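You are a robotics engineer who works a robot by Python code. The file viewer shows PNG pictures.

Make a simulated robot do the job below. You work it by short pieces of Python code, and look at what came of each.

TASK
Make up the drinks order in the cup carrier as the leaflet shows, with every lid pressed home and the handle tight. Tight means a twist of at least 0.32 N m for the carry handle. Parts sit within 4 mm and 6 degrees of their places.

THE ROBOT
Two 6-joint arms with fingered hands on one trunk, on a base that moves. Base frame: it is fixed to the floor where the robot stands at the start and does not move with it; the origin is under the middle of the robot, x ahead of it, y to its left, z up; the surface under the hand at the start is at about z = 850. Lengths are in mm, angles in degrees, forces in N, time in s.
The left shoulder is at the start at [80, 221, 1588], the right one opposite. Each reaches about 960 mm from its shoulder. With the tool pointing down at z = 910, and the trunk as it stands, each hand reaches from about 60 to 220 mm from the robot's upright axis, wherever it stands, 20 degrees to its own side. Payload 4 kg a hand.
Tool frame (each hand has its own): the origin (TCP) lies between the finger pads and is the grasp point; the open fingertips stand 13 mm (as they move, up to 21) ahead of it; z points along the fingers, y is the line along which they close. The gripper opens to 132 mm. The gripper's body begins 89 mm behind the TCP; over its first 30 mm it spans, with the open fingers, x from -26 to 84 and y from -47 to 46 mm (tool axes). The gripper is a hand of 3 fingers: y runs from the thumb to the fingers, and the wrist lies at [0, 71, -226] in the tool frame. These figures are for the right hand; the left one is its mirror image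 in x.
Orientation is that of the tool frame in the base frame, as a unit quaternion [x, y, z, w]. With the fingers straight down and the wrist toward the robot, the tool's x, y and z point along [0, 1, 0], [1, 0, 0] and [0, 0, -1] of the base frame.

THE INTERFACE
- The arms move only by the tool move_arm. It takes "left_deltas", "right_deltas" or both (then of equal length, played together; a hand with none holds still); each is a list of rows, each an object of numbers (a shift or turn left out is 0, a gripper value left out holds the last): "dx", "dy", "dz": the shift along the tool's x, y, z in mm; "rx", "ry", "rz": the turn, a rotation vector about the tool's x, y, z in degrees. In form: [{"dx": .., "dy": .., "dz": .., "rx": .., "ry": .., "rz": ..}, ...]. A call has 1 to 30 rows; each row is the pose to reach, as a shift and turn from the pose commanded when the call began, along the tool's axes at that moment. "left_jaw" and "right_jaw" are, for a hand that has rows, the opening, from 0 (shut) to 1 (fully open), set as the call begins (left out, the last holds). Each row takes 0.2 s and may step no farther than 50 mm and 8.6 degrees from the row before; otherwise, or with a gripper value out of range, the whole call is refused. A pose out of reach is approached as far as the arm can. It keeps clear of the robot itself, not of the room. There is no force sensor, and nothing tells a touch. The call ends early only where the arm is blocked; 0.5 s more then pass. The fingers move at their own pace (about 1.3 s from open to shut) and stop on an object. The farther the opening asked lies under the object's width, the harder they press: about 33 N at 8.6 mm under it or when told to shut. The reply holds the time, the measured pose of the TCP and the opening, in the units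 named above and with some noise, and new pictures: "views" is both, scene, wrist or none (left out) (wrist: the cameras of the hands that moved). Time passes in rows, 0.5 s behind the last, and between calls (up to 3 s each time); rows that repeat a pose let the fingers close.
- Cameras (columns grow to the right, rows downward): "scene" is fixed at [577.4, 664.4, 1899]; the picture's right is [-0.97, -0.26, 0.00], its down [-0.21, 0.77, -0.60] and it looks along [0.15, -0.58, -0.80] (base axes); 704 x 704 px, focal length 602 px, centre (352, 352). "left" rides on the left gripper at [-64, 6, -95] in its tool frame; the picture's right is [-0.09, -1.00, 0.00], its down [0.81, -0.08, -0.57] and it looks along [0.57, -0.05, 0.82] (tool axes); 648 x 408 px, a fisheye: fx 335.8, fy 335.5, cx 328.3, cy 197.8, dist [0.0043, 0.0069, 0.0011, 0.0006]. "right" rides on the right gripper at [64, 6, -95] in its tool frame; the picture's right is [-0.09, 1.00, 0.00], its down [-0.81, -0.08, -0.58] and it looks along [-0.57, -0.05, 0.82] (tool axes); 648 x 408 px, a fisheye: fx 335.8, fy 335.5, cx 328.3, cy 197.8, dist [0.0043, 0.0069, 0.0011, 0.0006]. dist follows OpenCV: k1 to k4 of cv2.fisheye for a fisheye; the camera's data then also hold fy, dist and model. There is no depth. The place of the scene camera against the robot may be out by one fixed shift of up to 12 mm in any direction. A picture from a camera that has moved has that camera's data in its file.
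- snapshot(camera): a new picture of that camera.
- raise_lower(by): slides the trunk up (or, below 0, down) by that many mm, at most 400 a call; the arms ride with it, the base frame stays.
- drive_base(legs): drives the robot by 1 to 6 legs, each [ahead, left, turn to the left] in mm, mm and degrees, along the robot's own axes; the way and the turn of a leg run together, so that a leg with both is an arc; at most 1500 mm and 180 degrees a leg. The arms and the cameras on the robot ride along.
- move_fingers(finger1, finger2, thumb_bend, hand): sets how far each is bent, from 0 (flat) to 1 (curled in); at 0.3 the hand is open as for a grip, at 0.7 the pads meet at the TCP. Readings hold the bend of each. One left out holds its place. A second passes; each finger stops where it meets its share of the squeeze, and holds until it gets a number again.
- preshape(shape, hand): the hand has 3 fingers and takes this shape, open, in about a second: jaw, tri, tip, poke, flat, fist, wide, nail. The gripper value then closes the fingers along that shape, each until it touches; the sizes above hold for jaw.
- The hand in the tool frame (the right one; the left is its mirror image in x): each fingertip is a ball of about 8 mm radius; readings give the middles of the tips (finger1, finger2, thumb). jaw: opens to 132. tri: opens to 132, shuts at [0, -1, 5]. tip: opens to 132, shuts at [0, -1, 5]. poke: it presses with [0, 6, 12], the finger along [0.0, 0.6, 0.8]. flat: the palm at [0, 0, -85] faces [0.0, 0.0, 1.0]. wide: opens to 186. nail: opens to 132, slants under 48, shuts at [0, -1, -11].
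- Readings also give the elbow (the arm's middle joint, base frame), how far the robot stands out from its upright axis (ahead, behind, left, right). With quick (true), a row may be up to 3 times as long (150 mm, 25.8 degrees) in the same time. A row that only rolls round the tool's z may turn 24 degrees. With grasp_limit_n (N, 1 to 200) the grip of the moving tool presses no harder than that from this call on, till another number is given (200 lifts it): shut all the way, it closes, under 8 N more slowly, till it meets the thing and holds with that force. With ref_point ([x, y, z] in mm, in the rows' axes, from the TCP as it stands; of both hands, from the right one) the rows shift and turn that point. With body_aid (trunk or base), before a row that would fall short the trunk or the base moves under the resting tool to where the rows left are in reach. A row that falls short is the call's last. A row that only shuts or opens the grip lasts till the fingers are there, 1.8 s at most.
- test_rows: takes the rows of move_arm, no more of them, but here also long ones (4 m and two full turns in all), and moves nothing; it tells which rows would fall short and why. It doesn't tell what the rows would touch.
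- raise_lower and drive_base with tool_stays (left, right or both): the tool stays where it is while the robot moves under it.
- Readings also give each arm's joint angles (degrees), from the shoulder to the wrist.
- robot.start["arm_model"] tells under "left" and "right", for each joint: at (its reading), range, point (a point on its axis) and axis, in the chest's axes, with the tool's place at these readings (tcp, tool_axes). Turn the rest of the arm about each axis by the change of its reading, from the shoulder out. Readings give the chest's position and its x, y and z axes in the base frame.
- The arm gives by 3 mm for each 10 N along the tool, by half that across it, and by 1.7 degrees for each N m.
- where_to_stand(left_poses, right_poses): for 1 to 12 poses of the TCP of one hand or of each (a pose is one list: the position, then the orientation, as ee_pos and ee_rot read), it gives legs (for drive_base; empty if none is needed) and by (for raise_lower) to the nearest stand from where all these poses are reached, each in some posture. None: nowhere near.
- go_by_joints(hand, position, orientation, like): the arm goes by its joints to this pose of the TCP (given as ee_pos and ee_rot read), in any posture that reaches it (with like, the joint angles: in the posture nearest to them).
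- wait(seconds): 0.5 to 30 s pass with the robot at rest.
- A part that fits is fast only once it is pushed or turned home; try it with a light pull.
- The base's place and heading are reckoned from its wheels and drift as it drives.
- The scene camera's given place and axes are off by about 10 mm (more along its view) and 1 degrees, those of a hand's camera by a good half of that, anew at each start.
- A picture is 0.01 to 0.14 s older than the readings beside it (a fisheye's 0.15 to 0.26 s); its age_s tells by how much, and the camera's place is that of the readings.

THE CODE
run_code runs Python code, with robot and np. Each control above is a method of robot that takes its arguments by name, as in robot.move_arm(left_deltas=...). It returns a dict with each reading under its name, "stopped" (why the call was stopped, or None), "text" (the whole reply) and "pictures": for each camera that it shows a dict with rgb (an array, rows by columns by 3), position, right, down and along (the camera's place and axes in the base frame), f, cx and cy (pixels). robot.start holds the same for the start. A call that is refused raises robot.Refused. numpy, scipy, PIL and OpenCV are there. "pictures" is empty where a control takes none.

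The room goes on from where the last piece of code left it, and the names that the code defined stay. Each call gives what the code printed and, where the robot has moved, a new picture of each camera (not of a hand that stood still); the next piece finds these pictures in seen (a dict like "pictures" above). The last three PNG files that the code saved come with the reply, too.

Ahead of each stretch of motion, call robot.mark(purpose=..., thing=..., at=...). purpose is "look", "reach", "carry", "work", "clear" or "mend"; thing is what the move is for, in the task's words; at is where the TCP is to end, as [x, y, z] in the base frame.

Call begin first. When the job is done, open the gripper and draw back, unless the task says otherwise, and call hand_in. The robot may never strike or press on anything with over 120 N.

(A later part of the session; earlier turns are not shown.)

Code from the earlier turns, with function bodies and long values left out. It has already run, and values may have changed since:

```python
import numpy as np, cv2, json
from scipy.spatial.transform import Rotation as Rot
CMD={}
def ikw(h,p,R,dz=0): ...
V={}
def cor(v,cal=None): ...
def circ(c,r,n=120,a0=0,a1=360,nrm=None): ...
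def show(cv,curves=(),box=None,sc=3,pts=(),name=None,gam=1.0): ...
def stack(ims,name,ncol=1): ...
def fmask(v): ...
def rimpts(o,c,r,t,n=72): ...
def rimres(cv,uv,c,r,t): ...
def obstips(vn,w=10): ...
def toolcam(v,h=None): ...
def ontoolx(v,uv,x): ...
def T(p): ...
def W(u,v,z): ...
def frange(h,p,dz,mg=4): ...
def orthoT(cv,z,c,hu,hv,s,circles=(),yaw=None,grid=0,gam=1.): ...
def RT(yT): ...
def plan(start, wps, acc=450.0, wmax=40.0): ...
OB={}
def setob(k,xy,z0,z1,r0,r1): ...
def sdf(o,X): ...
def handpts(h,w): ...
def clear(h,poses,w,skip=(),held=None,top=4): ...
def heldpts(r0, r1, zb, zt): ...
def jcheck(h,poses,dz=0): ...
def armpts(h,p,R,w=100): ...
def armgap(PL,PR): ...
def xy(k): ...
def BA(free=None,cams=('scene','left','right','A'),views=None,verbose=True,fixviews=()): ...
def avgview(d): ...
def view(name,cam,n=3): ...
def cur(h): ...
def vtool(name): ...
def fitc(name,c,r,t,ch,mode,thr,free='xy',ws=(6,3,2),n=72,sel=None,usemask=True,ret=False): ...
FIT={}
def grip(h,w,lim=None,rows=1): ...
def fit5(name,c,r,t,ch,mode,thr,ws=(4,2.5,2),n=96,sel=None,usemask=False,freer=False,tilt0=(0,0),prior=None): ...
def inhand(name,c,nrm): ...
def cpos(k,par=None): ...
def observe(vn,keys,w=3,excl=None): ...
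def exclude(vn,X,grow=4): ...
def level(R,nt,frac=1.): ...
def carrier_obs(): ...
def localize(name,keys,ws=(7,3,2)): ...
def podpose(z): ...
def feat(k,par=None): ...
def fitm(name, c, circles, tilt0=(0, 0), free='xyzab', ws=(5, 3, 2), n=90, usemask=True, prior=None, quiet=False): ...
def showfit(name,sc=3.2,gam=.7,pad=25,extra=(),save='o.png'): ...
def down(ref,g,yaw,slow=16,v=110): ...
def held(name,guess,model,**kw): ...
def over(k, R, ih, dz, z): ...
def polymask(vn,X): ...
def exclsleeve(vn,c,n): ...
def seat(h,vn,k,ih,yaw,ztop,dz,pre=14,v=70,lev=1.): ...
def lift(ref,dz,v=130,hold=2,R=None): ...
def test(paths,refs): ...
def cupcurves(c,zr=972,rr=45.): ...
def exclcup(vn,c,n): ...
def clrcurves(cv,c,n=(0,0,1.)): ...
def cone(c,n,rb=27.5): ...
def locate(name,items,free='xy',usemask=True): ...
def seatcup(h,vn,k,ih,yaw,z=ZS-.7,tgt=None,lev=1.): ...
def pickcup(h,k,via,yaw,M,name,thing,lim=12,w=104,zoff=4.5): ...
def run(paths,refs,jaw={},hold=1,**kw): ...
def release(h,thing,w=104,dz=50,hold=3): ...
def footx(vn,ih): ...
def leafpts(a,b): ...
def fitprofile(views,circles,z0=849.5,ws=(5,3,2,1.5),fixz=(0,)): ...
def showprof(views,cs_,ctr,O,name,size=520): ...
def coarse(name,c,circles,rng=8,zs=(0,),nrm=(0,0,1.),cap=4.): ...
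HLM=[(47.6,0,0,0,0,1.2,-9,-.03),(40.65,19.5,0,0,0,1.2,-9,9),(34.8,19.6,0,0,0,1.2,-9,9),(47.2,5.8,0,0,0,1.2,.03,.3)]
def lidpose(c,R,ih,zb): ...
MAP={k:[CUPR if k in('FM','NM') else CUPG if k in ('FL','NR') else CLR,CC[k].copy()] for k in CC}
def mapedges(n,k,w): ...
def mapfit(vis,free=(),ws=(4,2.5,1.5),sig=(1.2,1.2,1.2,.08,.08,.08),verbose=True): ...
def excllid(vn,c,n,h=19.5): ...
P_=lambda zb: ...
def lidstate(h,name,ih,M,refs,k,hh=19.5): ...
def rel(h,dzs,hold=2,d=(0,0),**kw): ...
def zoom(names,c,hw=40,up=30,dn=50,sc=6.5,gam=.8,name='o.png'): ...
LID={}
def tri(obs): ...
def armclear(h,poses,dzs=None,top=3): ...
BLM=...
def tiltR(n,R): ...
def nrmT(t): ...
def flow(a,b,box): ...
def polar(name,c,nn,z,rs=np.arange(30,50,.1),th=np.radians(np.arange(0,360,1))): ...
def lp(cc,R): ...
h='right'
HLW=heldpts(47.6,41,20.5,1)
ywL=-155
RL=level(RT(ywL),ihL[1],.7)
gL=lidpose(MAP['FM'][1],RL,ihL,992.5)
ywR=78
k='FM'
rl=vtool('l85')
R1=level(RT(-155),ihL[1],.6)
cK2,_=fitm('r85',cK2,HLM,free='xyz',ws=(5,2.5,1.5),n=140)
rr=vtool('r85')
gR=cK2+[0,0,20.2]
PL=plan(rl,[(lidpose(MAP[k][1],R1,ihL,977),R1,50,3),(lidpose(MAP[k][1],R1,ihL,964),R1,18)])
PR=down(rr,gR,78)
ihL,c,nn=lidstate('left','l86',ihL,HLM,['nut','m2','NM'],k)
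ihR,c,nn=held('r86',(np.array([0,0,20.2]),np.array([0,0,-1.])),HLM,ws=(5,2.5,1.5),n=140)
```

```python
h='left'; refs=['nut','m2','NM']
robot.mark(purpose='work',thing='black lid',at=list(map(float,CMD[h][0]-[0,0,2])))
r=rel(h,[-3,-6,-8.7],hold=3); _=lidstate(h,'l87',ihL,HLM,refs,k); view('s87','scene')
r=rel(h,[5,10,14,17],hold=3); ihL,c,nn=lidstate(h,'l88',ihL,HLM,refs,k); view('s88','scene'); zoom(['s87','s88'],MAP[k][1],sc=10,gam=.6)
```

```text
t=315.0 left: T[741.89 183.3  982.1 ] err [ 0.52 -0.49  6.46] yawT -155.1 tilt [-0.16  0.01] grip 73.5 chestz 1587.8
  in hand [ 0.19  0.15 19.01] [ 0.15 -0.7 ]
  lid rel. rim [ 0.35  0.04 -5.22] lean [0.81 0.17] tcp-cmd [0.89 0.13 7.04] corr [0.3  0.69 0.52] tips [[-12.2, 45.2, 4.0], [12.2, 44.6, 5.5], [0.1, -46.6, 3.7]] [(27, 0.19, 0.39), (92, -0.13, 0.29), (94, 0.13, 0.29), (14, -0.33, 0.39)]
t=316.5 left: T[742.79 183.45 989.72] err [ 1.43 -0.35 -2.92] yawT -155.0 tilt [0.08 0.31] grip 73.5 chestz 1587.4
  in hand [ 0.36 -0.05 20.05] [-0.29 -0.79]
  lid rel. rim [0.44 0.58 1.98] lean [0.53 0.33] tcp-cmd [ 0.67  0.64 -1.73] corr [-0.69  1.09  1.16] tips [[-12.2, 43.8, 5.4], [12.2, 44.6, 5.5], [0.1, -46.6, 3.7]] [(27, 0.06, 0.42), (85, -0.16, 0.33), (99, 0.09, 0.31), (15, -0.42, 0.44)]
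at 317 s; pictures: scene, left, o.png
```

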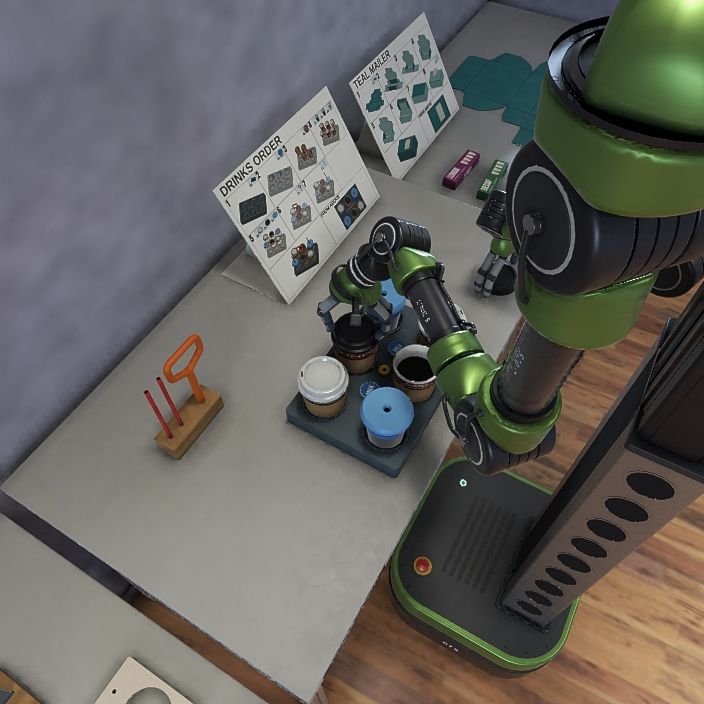

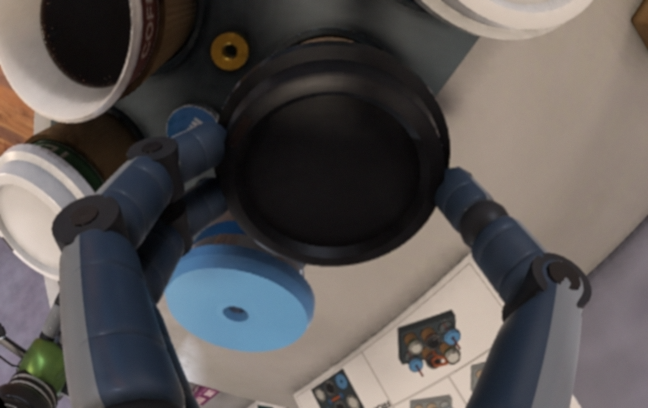

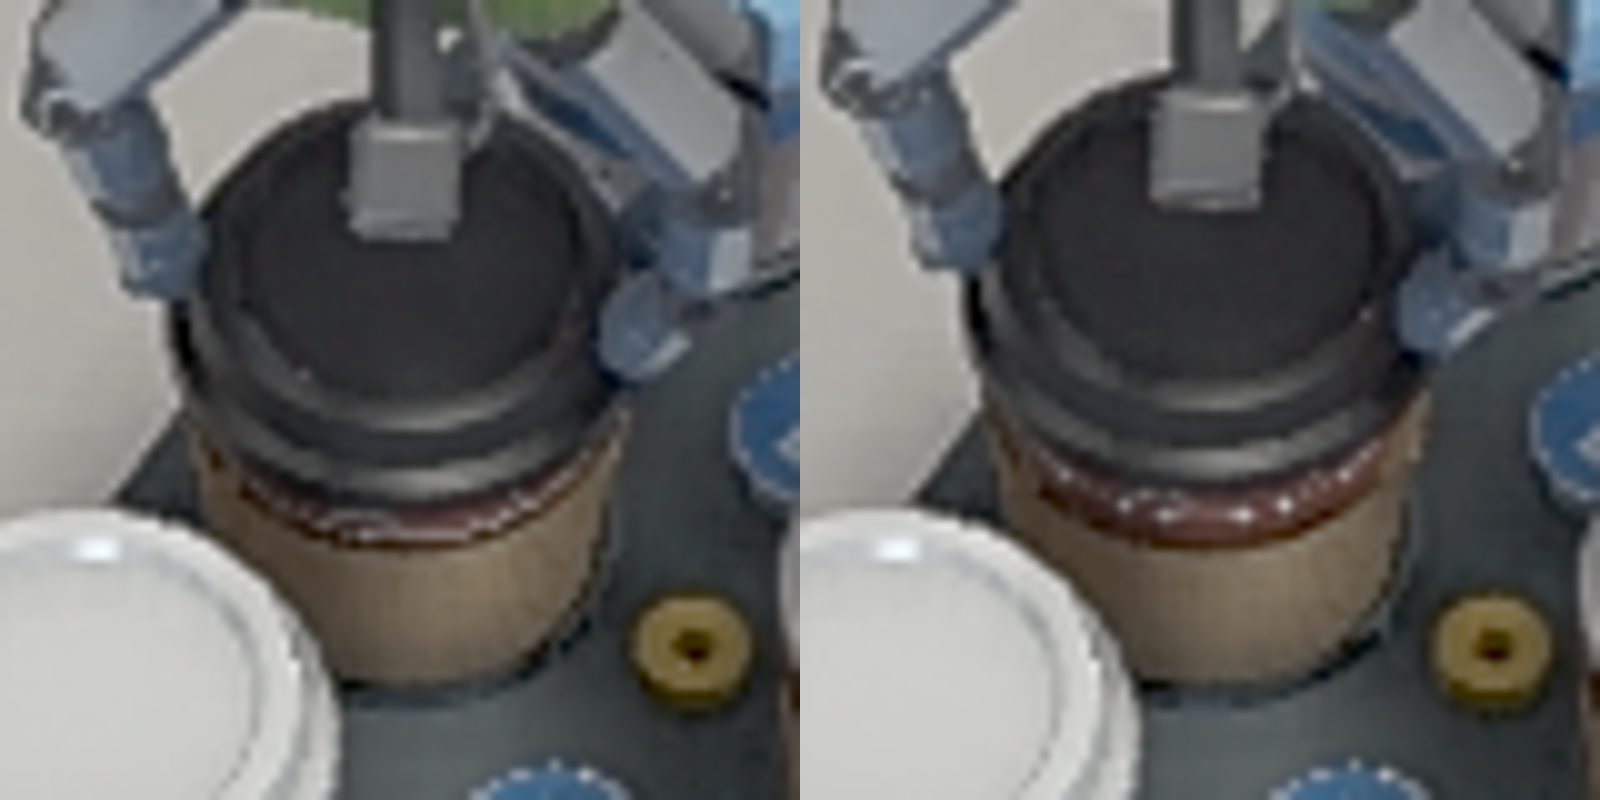

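```python
r=rel(h,[-4.5,-8.3],hold=1,d=(0.1,-0.4))
setob('cFM',W(742.3,183.8,0),855,984,34,48)
r=release(h,'black lid',w=100,dz=45)
view('l89','left'); mapfit({'l89':['nut','m2','NM']},verbose=False)
LID['FM'],nn=fitm('l89',W(742.3,183.8,963.5),HLM,ws=(4,2,1.5),n=140)
view('r89','right'); ihR,c,nn=held('r89',ihR,HLM,ws=(5,2.5,1.5),n=140)
for hh in ('left','right'):
    m=robot.start['arm_model'][hh]; A=np.array(m['tool_axes']); print(hh,'q7 axis in tool',(A@np.array(m['axis'][6])).round(3),'pt',(A@(np.array(m['point'][6])-m['tcp'])).round(1))
def yrange(h,p,tilt,dz=0,mg=3):
    ok=[]; ys=np.arange(0,360,5)
    for y in ys:
        R=RT(y)@Rot.from_euler('x',tilt,degrees=True).as_matrix(); s=[(m,q) for q,m in ikw(h,p,R,dz) if q[5]<0]; ok.append(bool(s) and s[0][0]>mg)
    out=[];st=None
    for y,o in zip(list(ys)+[360],ok+[False]):
        if o and st is None: st=y
        if not o and st is not None: out.append(f'{st}..{y-5}'); st=None
    return ' '.join(out)
for hh in ('left','right'):
    for tl in (0,-15,15,-25,25,-35,35): print(hh,tl,yrange(hh,W(676.6,183.8,1060),tl))
```

```text
t=317.6 left: T[742.24 183.89 983.62] err [ 0.77  0.5  -0.71] yawT -155.0 tilt [0.03 0.28] grip 73.5 chestz 1587.5
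t=320.4 left: T[ 741.46  183.04 1028.08] err [-0.78 -0.86 -0.55] yawT -155.0 tilt [0.07 0.19] grip 99.6 chestz 1587.5
l89 fit T [743.35 183.72 962.88] lean [0.64 0.06] [(18, 0.14, 0.28), (114, -0.26, 0.46), (127, 0.15, 0.19), (28, -0.28, 0.35)]
r89 fit T [ 580.97 -193.37  850.11] lean [0.64 0.45] [(26, 0.07, 0.07), (125, -0.09, 0.21), (106, 0.12, 0.25), (25, -0.71, 0.71)]
  in hand [ 0.18 -1.38 19.48] [-0.47  0.84]
left q7 axis in tool [-0.    0.64 -0.77] pt [  -0.    25.7 -172. ]
right q7 axis in tool [-0.   -0.64  0.77] pt [   0.    25.7 -172. ]
left 0 55..135 155..230
left -15 50..130 160..240
left 15 60..135 150..230
left -25 40..130 160..245
left 25 65..140 150..225
left -35 0..130 160..290
left 35 65..140 150..225
right 0 135..210 235..310
right -15 125..210 235..315
right 15 135..215 230..305
right -25 120..205 235..325
right 25 140..215 225..305
right -35 0..0 85..205 240..355
right 35 140..300
at 320 s; pictures: scene, left
```

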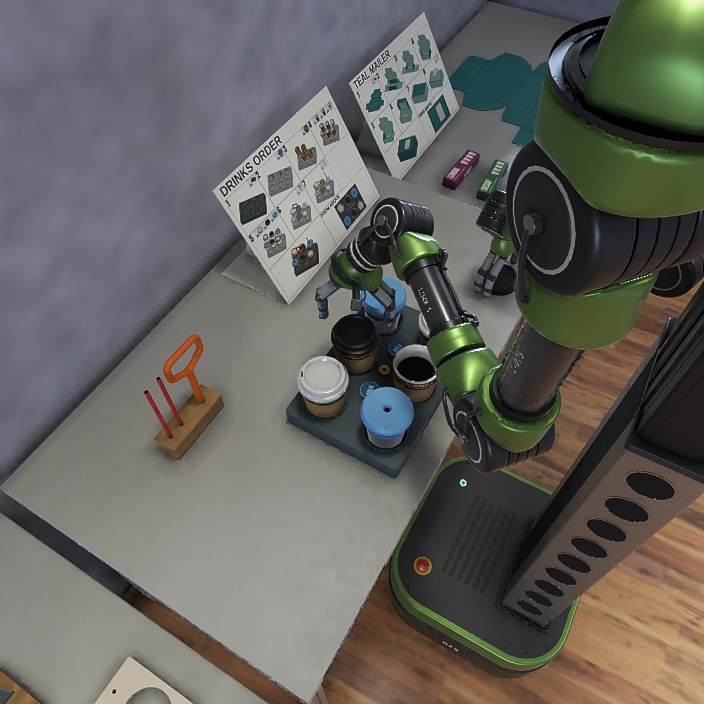

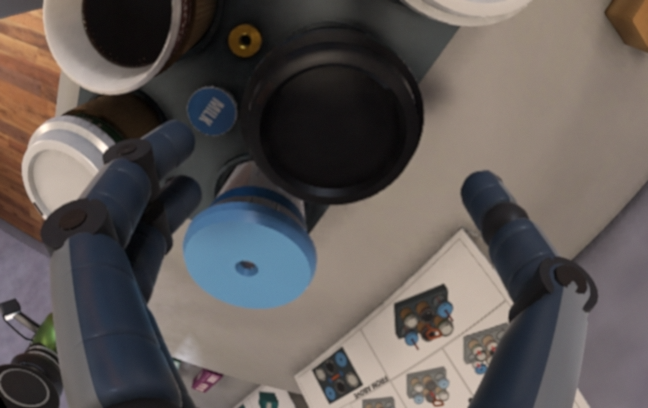

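```python
def RH(y,t=-40): return RT(y)@Rot.from_euler('x',t,degrees=True).as_matrix()
def hp(bar,R): return np.array(bar)-R@np.array([0,-.4,4.5])
for t in (-40,-36,-45):
  print('tilt',t)
  for y in range(150,-215,-30):
    R=RH(y,t); s=[(q.round(),round(m)) for q,m in ikw('left',hp(W(676.6,183.8,1062),R),R,0) if q[5]<0]; s2=[round(m) for q,m in ikw('left',hp(W(676.6,183.8,1100),R),R,0) if q[5]<0]; print('  ',y,s,s2)
for y in (0,180):
    R=RH(y); print('pick',y,[[(q.round(),round(m)) for q,m in ikw('left',hp(W(950.7,418.7,z),R),R,0) if q[5]<0] for z in (1053,1110,1200)])
```

```text
tilt -40
   150 [(array([ -35.,    9.,    0.,   97.,    0., -106., -176.]), -4)] [-4]
   120 [(array([ -41.,    8.,    0.,   99.,    0., -107.,  161.]), 8)] [2]
   90 [(array([ -47.,    4.,    0.,  103.,    0., -108.,  137.]), 7)] [1]
   60 [(array([ -51.,   -2.,    0.,  110.,    0., -108.,  111.]), 7)] [0]
   30 [(array([ -52.,   -9.,    0.,  118.,    0., -108.,   81.]), 7)] [0]
   0 [(array([ -48.,  -16.,    0.,  123.,    0., -108.,   47.]), 7)] [1]
   -30 [(array([ -38.,  -20.,    0.,  126.,    0., -107.,    8.]), 8)] [1]
   -60 [(array([ -28.,  -18.,    0.,  125.,    0., -107.,  -33.]), 8)] [1]
   -90 [(array([ -21.,  -12.,    0.,  120.,    0., -108.,  -69.]), 7)] [0]
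   -120 [(array([ -21.,   -4.,    0.,  113.,    0., -109., -100.]), 6)] [0]
   -150 [(array([ -24.,    2.,    0.,  106.,    0., -108., -127.]), 7)] [1]
   -180 [(array([ -29.,    7.,    0.,  100.,    0., -107., -152.]), 8)] [2]
   -210 [(array([ -35.,    9.,    0.,   97.,    0., -106., -176.]), -4)] [-4]
tilt -36
   150 [(array([ -35.,    7.,    0.,  101.,   -0., -104., -175.]), -3)] [-4]
   120 [(array([ -41.,    6.,    0.,  102.,    2., -104.,  161.]), 11)] [4]
   90 [(array([ -45.,    3.,    0.,  106.,    3., -106.,  136.]), 9)] [3]
   60 [(array([ -49.,   -2.,    0.,  112.,    4., -108.,  109.]), 7)] [0]
   30 [(array([ -49.,   -8.,    0.,  118.,    4., -110.,   80.]), 5)] [-2]
   0 [(array([ -45.,  -14.,    0.,  123.,    3., -112.,   46.]), 3)] [-4]
   -30 [(array([ -38.,  -17.,    0.,  125.,    1., -112.,    8.]), 3)] [-4]
   -60 [(array([ -29.,  -16.,    0.,  124.,   -2., -112.,  -32.]), 3)] [-4]
   -90 [(array([ -24.,  -11.,    0.,  120.,   -4., -111.,  -68.]), 4)] [-3]
   -120 [(array([ -23.,   -5.,    0.,  114.,   -4., -109.,  -99.]), 6)] [0]
   -150 [(array([ -25.,    1.,    0.,  108.,   -3., -107., -126.]), 8)] [2]
   -180 [(array([ -30.,    5.,    0.,  103.,   -2., -105., -151.]), 10)] [4]
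   -210 [(array([ -35.,    7.,    0.,  101.,   -0., -104., -175.]), -3)] [-4]
tilt -45
   150 [(array([ -35.,   12.,    0.,   92.,    1., -109., -176.]), -4)] [-4]
   120 [(array([ -42.,   10.,    0.,   94.,   -2., -109.,  161.]), 6)] [0]
   90 [(array([ -49.,    6.,    0.,  100.,   -3., -109.,  137.]), 6)] [-1]
   60 [(array([ -54.,   -1.,    0.,  108.,   -5., -109.,  112.]), 6)] [0]
   30 [(array([ -55.,  -10.,    0.,  117.,   -5., -106.,   83.]), 9)] [2]
   0 [(array([ -51.,  -18.,    0.,  124.,   -4., -102.,   49.]), 13)] [6]
   -30 [(array([-39., -23.,   0., 127.,  -1., -99.,   8.]), 16)] [9]
   -60 [(array([ -25.,  -21.,    0.,  125.,    3., -101.,  -35.]), 14)] [7]
   -90 [(array([ -18.,  -13.,    0.,  120.,    5., -105.,  -71.]), 10)] [3]
   -120 [(array([ -17.,   -4.,    0.,  111.,    5., -108., -102.]), 7)] [1]
   -150 [(array([ -21.,    4.,    0.,  102.,    4., -109., -128.]), 6)] [0]
   -180 [(array([ -28.,    9.,    0.,   96.,    3., -109., -152.]), 6)] [0]
   -210 [(array([ -35.,   12.,    0.,   92.,    1., -109., -176.]), -4)] [-4]
pick 0 [[(array([   4.,   13.,    0.,   91.,    0., -104.,   -4.]), 11)], [(array([   4.,   14.,    0.,   98.,    0., -113.,   -4.]), 2)], [(array([   4.,   20.,    0.,  107.,    0., -127.,   -4.]), -12)]]
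pick 180 [[(array([  3.,  54.,   0.,  22.,   0., -75., 177.]), -5)], [(array([  3.,  48.,   0.,  43.,   0., -91., 177.]), -5)], [(array([   3.,   49.,    0.,   56.,    0., -105.,  177.]), -5)]]
at 320 s; pictures: none, as the robot has not moved
```

```python
def yr(h,bar,t,back,side=0,mg=3):
    ok=[]; ys=np.arange(0,360,5)
    for y in ys:
        R=RH(y,t); s=[m for q,m in ikw(h,hp(bar,R)+W(back,side,0),R,0) if q[5]<0]; ok.append(bool(s) and s[0]>mg)
    out=[];st=None
    for y,o in zip(list(ys)+[360],ok+[False]):
        if o and st is None: st=y
        if not o and st is not None: out.append(f'{st}..{y-5}'); st=None
    return ' '.join(out)
for t in (0,-20,-30):
    for back in (150,250,320,380): print(t,back,yr('left',W(676.6,183.8,1065),t,back),'| high',yr('left',W(676.6,183.8,1190),t,back))
import glob; print([n for n in V if V[n]['cam']!='scene'][:60]); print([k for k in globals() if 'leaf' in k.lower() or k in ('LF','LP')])
```

```text
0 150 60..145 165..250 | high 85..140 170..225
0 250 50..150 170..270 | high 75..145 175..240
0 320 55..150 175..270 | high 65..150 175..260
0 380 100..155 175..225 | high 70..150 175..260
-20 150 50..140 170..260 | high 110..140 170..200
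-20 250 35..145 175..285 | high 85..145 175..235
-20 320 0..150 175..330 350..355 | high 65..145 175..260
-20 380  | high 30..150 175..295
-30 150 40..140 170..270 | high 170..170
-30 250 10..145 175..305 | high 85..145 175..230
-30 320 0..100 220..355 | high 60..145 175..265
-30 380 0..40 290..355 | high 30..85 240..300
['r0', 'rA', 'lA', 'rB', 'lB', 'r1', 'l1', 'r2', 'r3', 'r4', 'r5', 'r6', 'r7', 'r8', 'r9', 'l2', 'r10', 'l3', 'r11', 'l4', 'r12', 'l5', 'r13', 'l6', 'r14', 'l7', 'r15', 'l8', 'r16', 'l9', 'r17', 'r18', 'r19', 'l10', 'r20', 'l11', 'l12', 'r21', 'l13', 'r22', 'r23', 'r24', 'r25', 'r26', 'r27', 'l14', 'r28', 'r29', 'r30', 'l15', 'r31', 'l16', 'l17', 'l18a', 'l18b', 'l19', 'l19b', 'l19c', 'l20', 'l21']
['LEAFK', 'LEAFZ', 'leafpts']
at 320 s; pictures: none, as the robot has not moved
```

```python
robot.mark(purpose='reach',thing='black lid',at=list(map(float,vtool('r89')[0])))
r=grip('right',0,12,rows=4)
view('r90','right'); ihR,c,nn=held('r90',ihR,HLM,ws=(5,2.5,1.5),n=140)
rl=vtool('l89'); rr=vtool('r90'); BAR=W(950.7,418.7,1053); Rk=RH(0); gk=hp(BAR,Rk); pre=gk-Rk[:,2]*42
PL=plan(rl,[(W(790,245,1062),RH(-125,-30),150,30),(W(860,360,1082),RH(-60,-40),150,30),(pre,Rk,120)],wmax=41)
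print(len(PL),T(pre),jcheck('left',PL),clear('left',PL,70,top=5),armclear('left',PL),test({'left':PL},{'left':rl})[:300])
print([round(max([m for q,m in ikw('left',p,R,0) if q[5]<0])) for p,R in PL])
```

```text
t 322.3 grip 73.5 tips [[11.1, 47.0, 5.1], [-11.8, 46.5, 4.9], [0.0, -44.8, 4.4]] pos [ 581.36 -191.46  870.1 ] None
r90 fit T [ 580.1  -192.44  851.78] lean [ 1.61 -1.79] [(18, -0.6, 0.83), (40, -0.04, 0.7), (73, 0.07, 0.5), (9, -0.56, 0.68)]
  in hand [ 1.24 -0.47 18.13] [-2.   -1.06]
23 [ 921.12  418.7  1088.88] margin 5 maxstep 9 elbow z 1212 q [   4.    9.    0.  101.    0. -110.   -5.] {'cFM': 32, 'handle': 42, 'cFL': 47, 'cFR': 59, 'cNM': 64} {'handle': 155, 'cFM': 168, 'T1': 177} ok
[29, 27, 23, 19, 16, 13, 11, 9, 9, 8, 7, 7, 6, 6, 5, 5, 5, 5, 5, 5, 5, 5, 5]
at 322 s; pictures: scene, right
```

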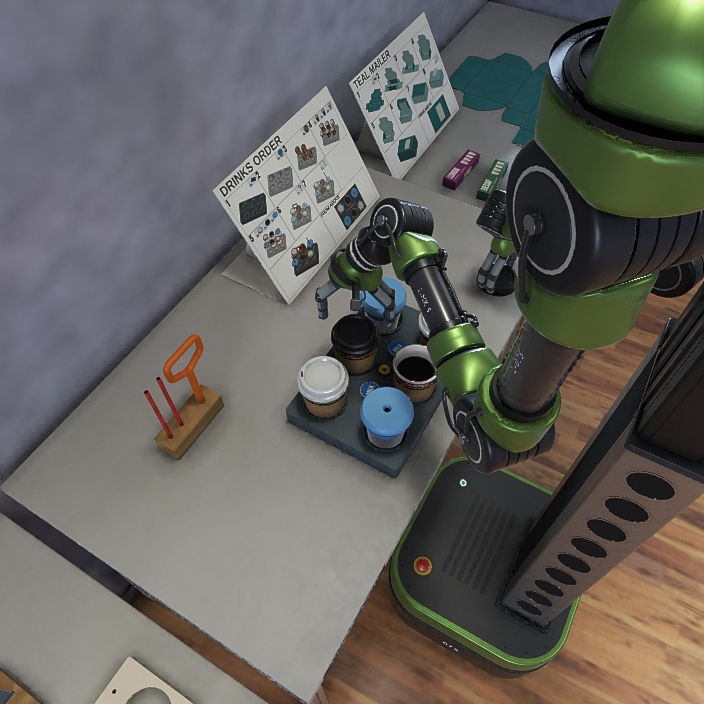

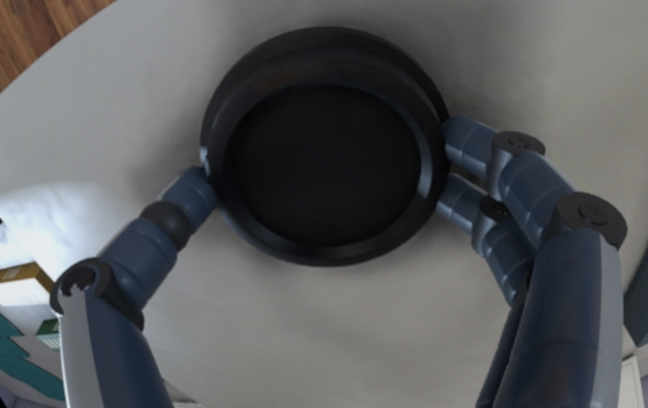

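```python
ihR,c,nn=held('r90',(np.array([0.4,1.2,20.]),np.array([0,0,-1.])),HLM,ws=(6,3,1.5),n=140)
assert FIT['q'][1][2]<.4
OB.pop('K2',None); HLW=heldpts(47.6,41,20.5,1)
PR=plan(rr,[(rr[0]+[0,0,14],rr[1],40,6),(rr[0]+W(60,35,30),92,70)]); PR=[rr]*(len(PL)-len(PR))+PR
print(len(PR),jcheck('right',PR),clear('right',PR[-6:],74,held=HLW),armgap(PL,PR))
robot.mark(purpose='reach',thing='carry handle',at=list(map(float,gk)))
r=run({'left':PL,'right':PR},{'left':rl,'right':rr},jaw={'left':52},hold=3)
view('r91','right'); view('l91','left'); view('s91','scene')
ihR,c,nn=held('r91',ihR,HLM,ws=(5,2.5,1.5),n=140)
```

```text
r90 fit T [ 581.33 -190.66  849.76] lean [0.46 0.41] [(25, 0.12, 0.12), (97, -0.12, 0.26), (93, 0.21, 0.27), (21, -0.69, 0.69)]
  in hand [ 0.4   1.51 20.17] [-0.42  0.85]
23 margin 38 maxstep 2 elbow z 1222 q [  7. -20.   0. 100. -41. -77. -90.] {'table': 18, 'carrier': 104, 'slNR': 117, 'cNR': 117} 221
t=327.6 left: T[ 920.44  419.32 1089.78] err [-0.67  0.62  0.9 ] yawT -0.1 tilt [36.65  0.19] grip 52.5 chestz 1586.8
t=327.6 right: T[ 641.51 -158.34  899.95] err [ 0.14 -0.99  0.03] yawT 92.0 tilt [-0.1  -0.07] grip 73.6 chestz 1586.8
r91 fit T [ 641.01 -156.91  879.42] lean [0.39 1.04] [(25, 0.08, 0.08), (95, -0.2, 0.26), (103, 0.28, 0.35), (20, -0.67, 0.67)]
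  in hand [ 0.41  1.47 20.52] [-0.33  0.97]
at 328 s; pictures: scene, right, left
```

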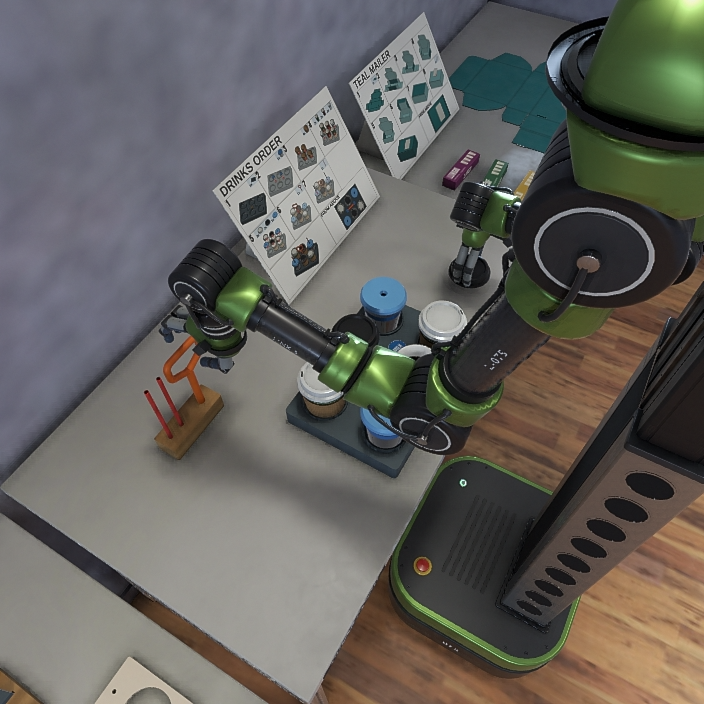

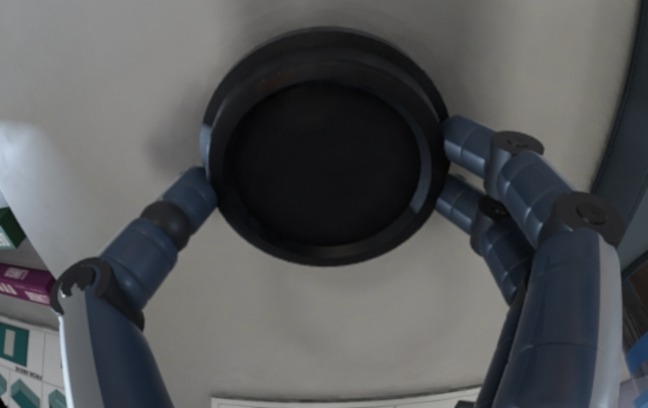

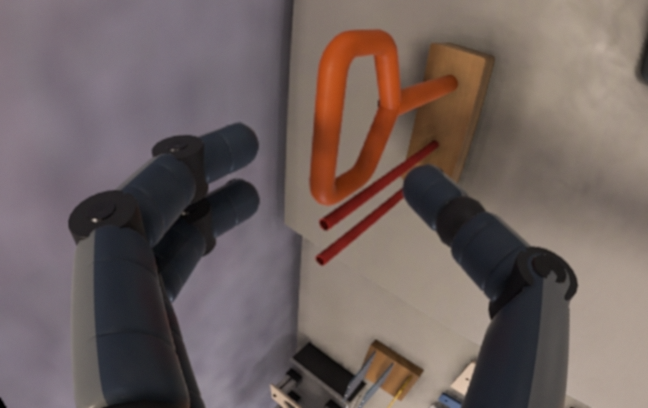

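```python
h='right'; k='NM'; c0=vtool('r91'); print(frange(h,lidpose(MAP[k][1],RT(140),ihR,994),0))
for yw in (140,150):
    R1=level(RT(yw),ihR[1],.5); g=lidpose(MAP[k][1],R1,ihR,993)
    P=plan(c0,[(W(680,-95,1028),112,170,45),(W(650,90,1032),yw-8,190,60),(g+[0,0,10],R1,150,8),(g,R1,60)],acc=400)
    print(len(P),jcheck(h,P),clear(h,P,74,held=HLW,top=5),armgap([cur('left')],P),test({h:P},{h:c0})[:200]); print(clear(h,[(lidpose(MAP[k][1],R1,ihR,962),R1)]*2,100,skip=('cNM','slNM')))
```

```text
135..-140 -120..-60
15 margin 8 maxstep 8 elbow z 1210 q [ -61.   -8.    0.  110.  -40. -106.  -88.] {'cNR': 21, 'cNM': 23, 'cNL': 25, 'cFR': 32, 'cFM': 34} 57 ok
{'cNL': 21, 'cNR': 34, 'cFM': 37, 'slNR': 49}
15 margin 15 maxstep 8 elbow z 1211 q [ -61.  -10.    0.  111.  -40. -100.  -96.] {'cNR': 21, 'cNM': 23, 'cNL': 24, 'cFR': 32, 'cFM': 34} 67 ok
{'cFM': 28, 'cNL': 30, 'slFM': 43, 'cNR': 44}
at 328 s; pictures: scene
```

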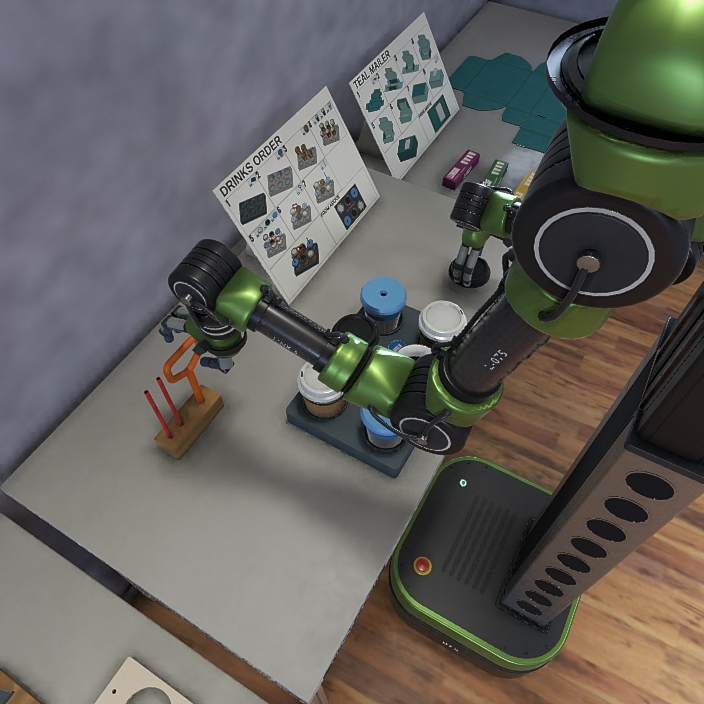

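```python
yw=147; R1=level(RT(yw),ihR[1],.5); g=lidpose(MAP[k][1],R1,ihR,993)
P=plan(c0,[(W(680,-95,1028),112,170,45),(W(650,90,1032),yw-8,190,60),(g+[0,0,10],R1,150,8),(g,R1,60)],acc=400)
robot.mark(purpose='carry',thing='black lid',at=list(map(float,lidpose(MAP[k][1],R1,ihR,964))))
r=run({h:P},{h:c0},hold=3)
view('r92','right'); view('s92','scene')
if r['right_grip_width']>65:
    ihR,c,nn=held('r92',ihR,HLM,ws=(4,2,1.5),n=140); excllid('r92',c,nn)
show(cor(V['r92']),[circ(MAP[k][1],44,120),circ(MAP['m1'][1],18.3,60),circ(MAP['m2'][1],18.3,60),circ(MAP['nut'][1],11,40)]+[circ(LID[q],47.4,100) for q in ('FR','FM','NL','NR')],None,2.6,name='o.png')
```

```text
t=331.3 right: T[ 611.02  186.25 1011.65] err [-0.72  1.67 -1.86] yawT 147.2 tilt [-0.51  0.17] grip 0.0 chestz 1587.5
at 331 s; pictures: scene, right, o.png
```

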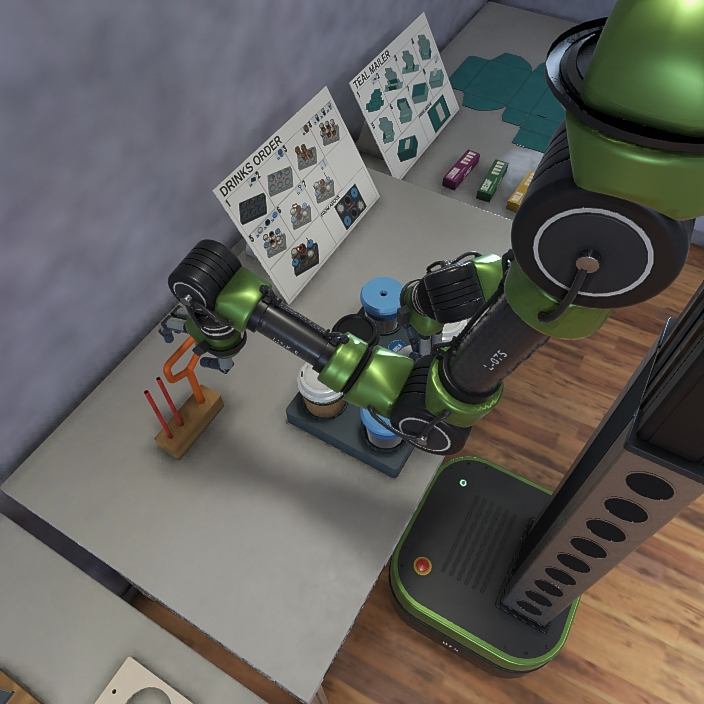

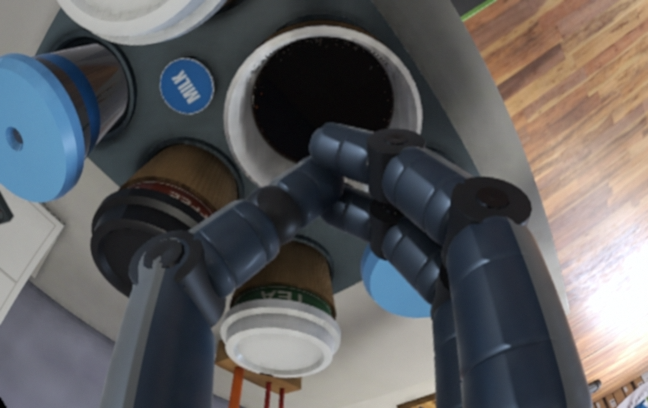

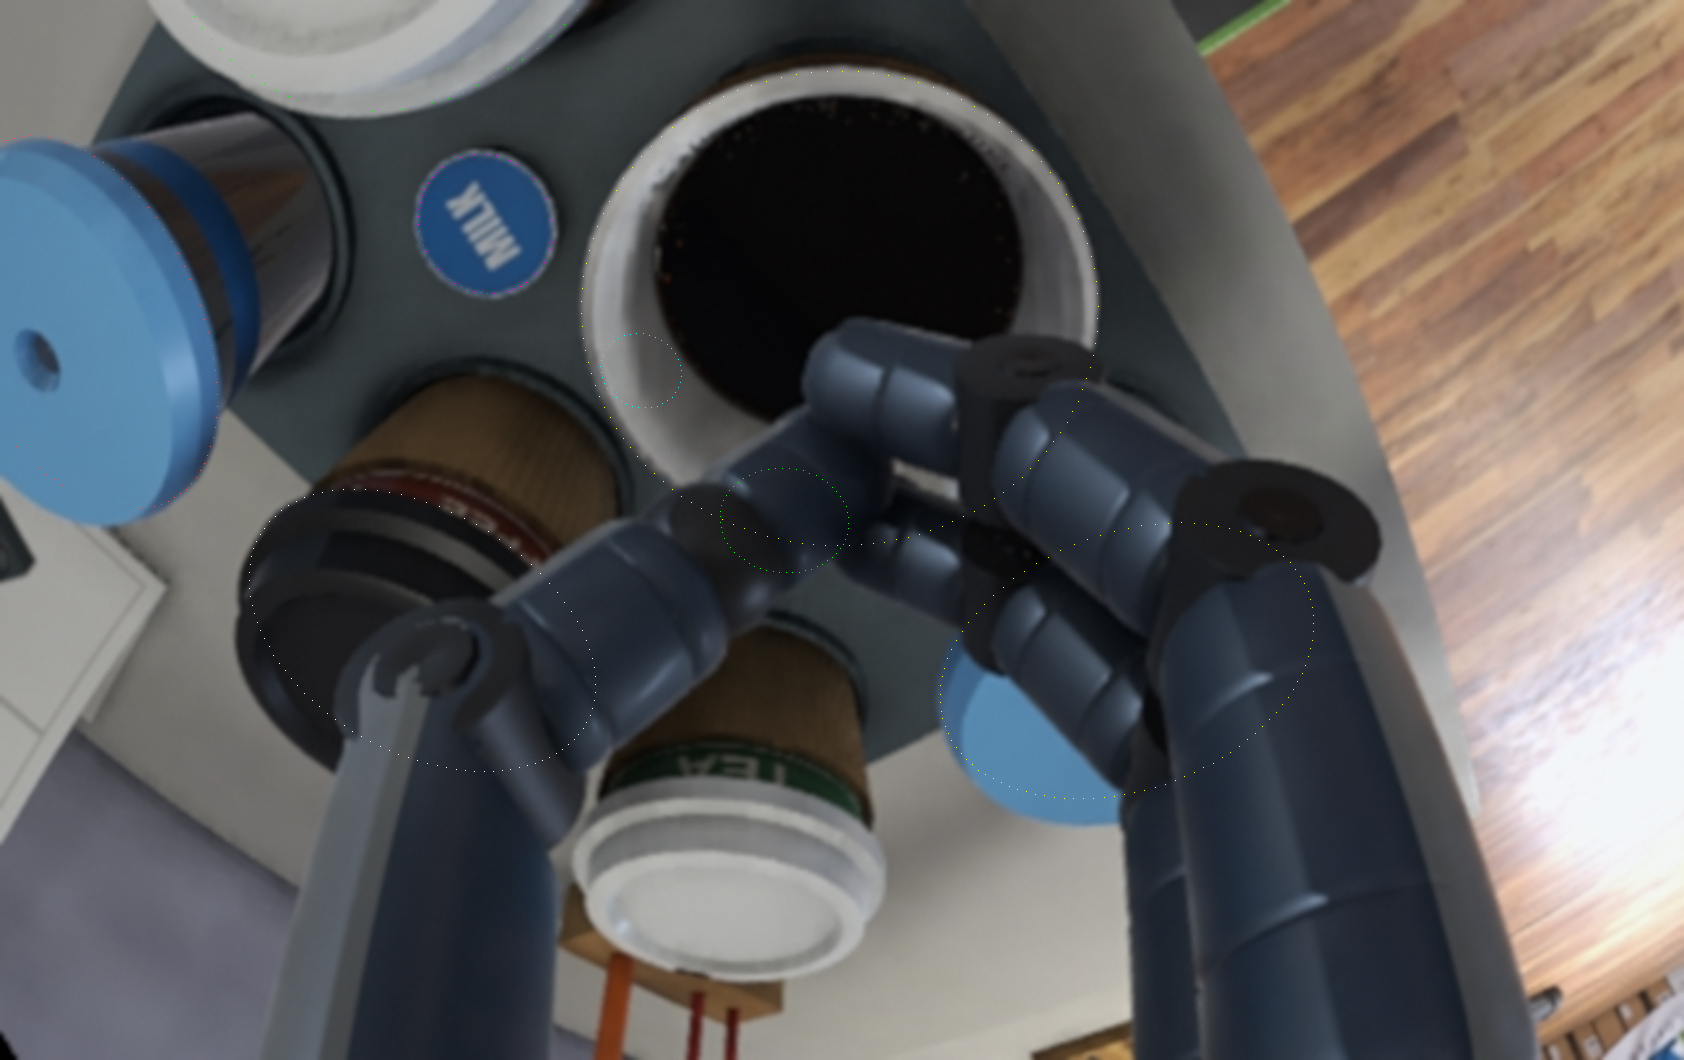

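```python
view('l92','left')
cv=cor(V['s92'])
a=show(cv,[np.array([p for p,R in P])*[1,1,0]+[0,0,850]],(340,190,560,400),7,gam=.7,name='a.png')
b=show(cv,[],(380,200,704,704),3.4,gam=.7,name='b.png')
c=show(cor(V['l92']),[],(440,0,648,200),6,gam=.7,name='c.png')
```

```text
at 331 s; pictures: a.png, b.png, c.png
```

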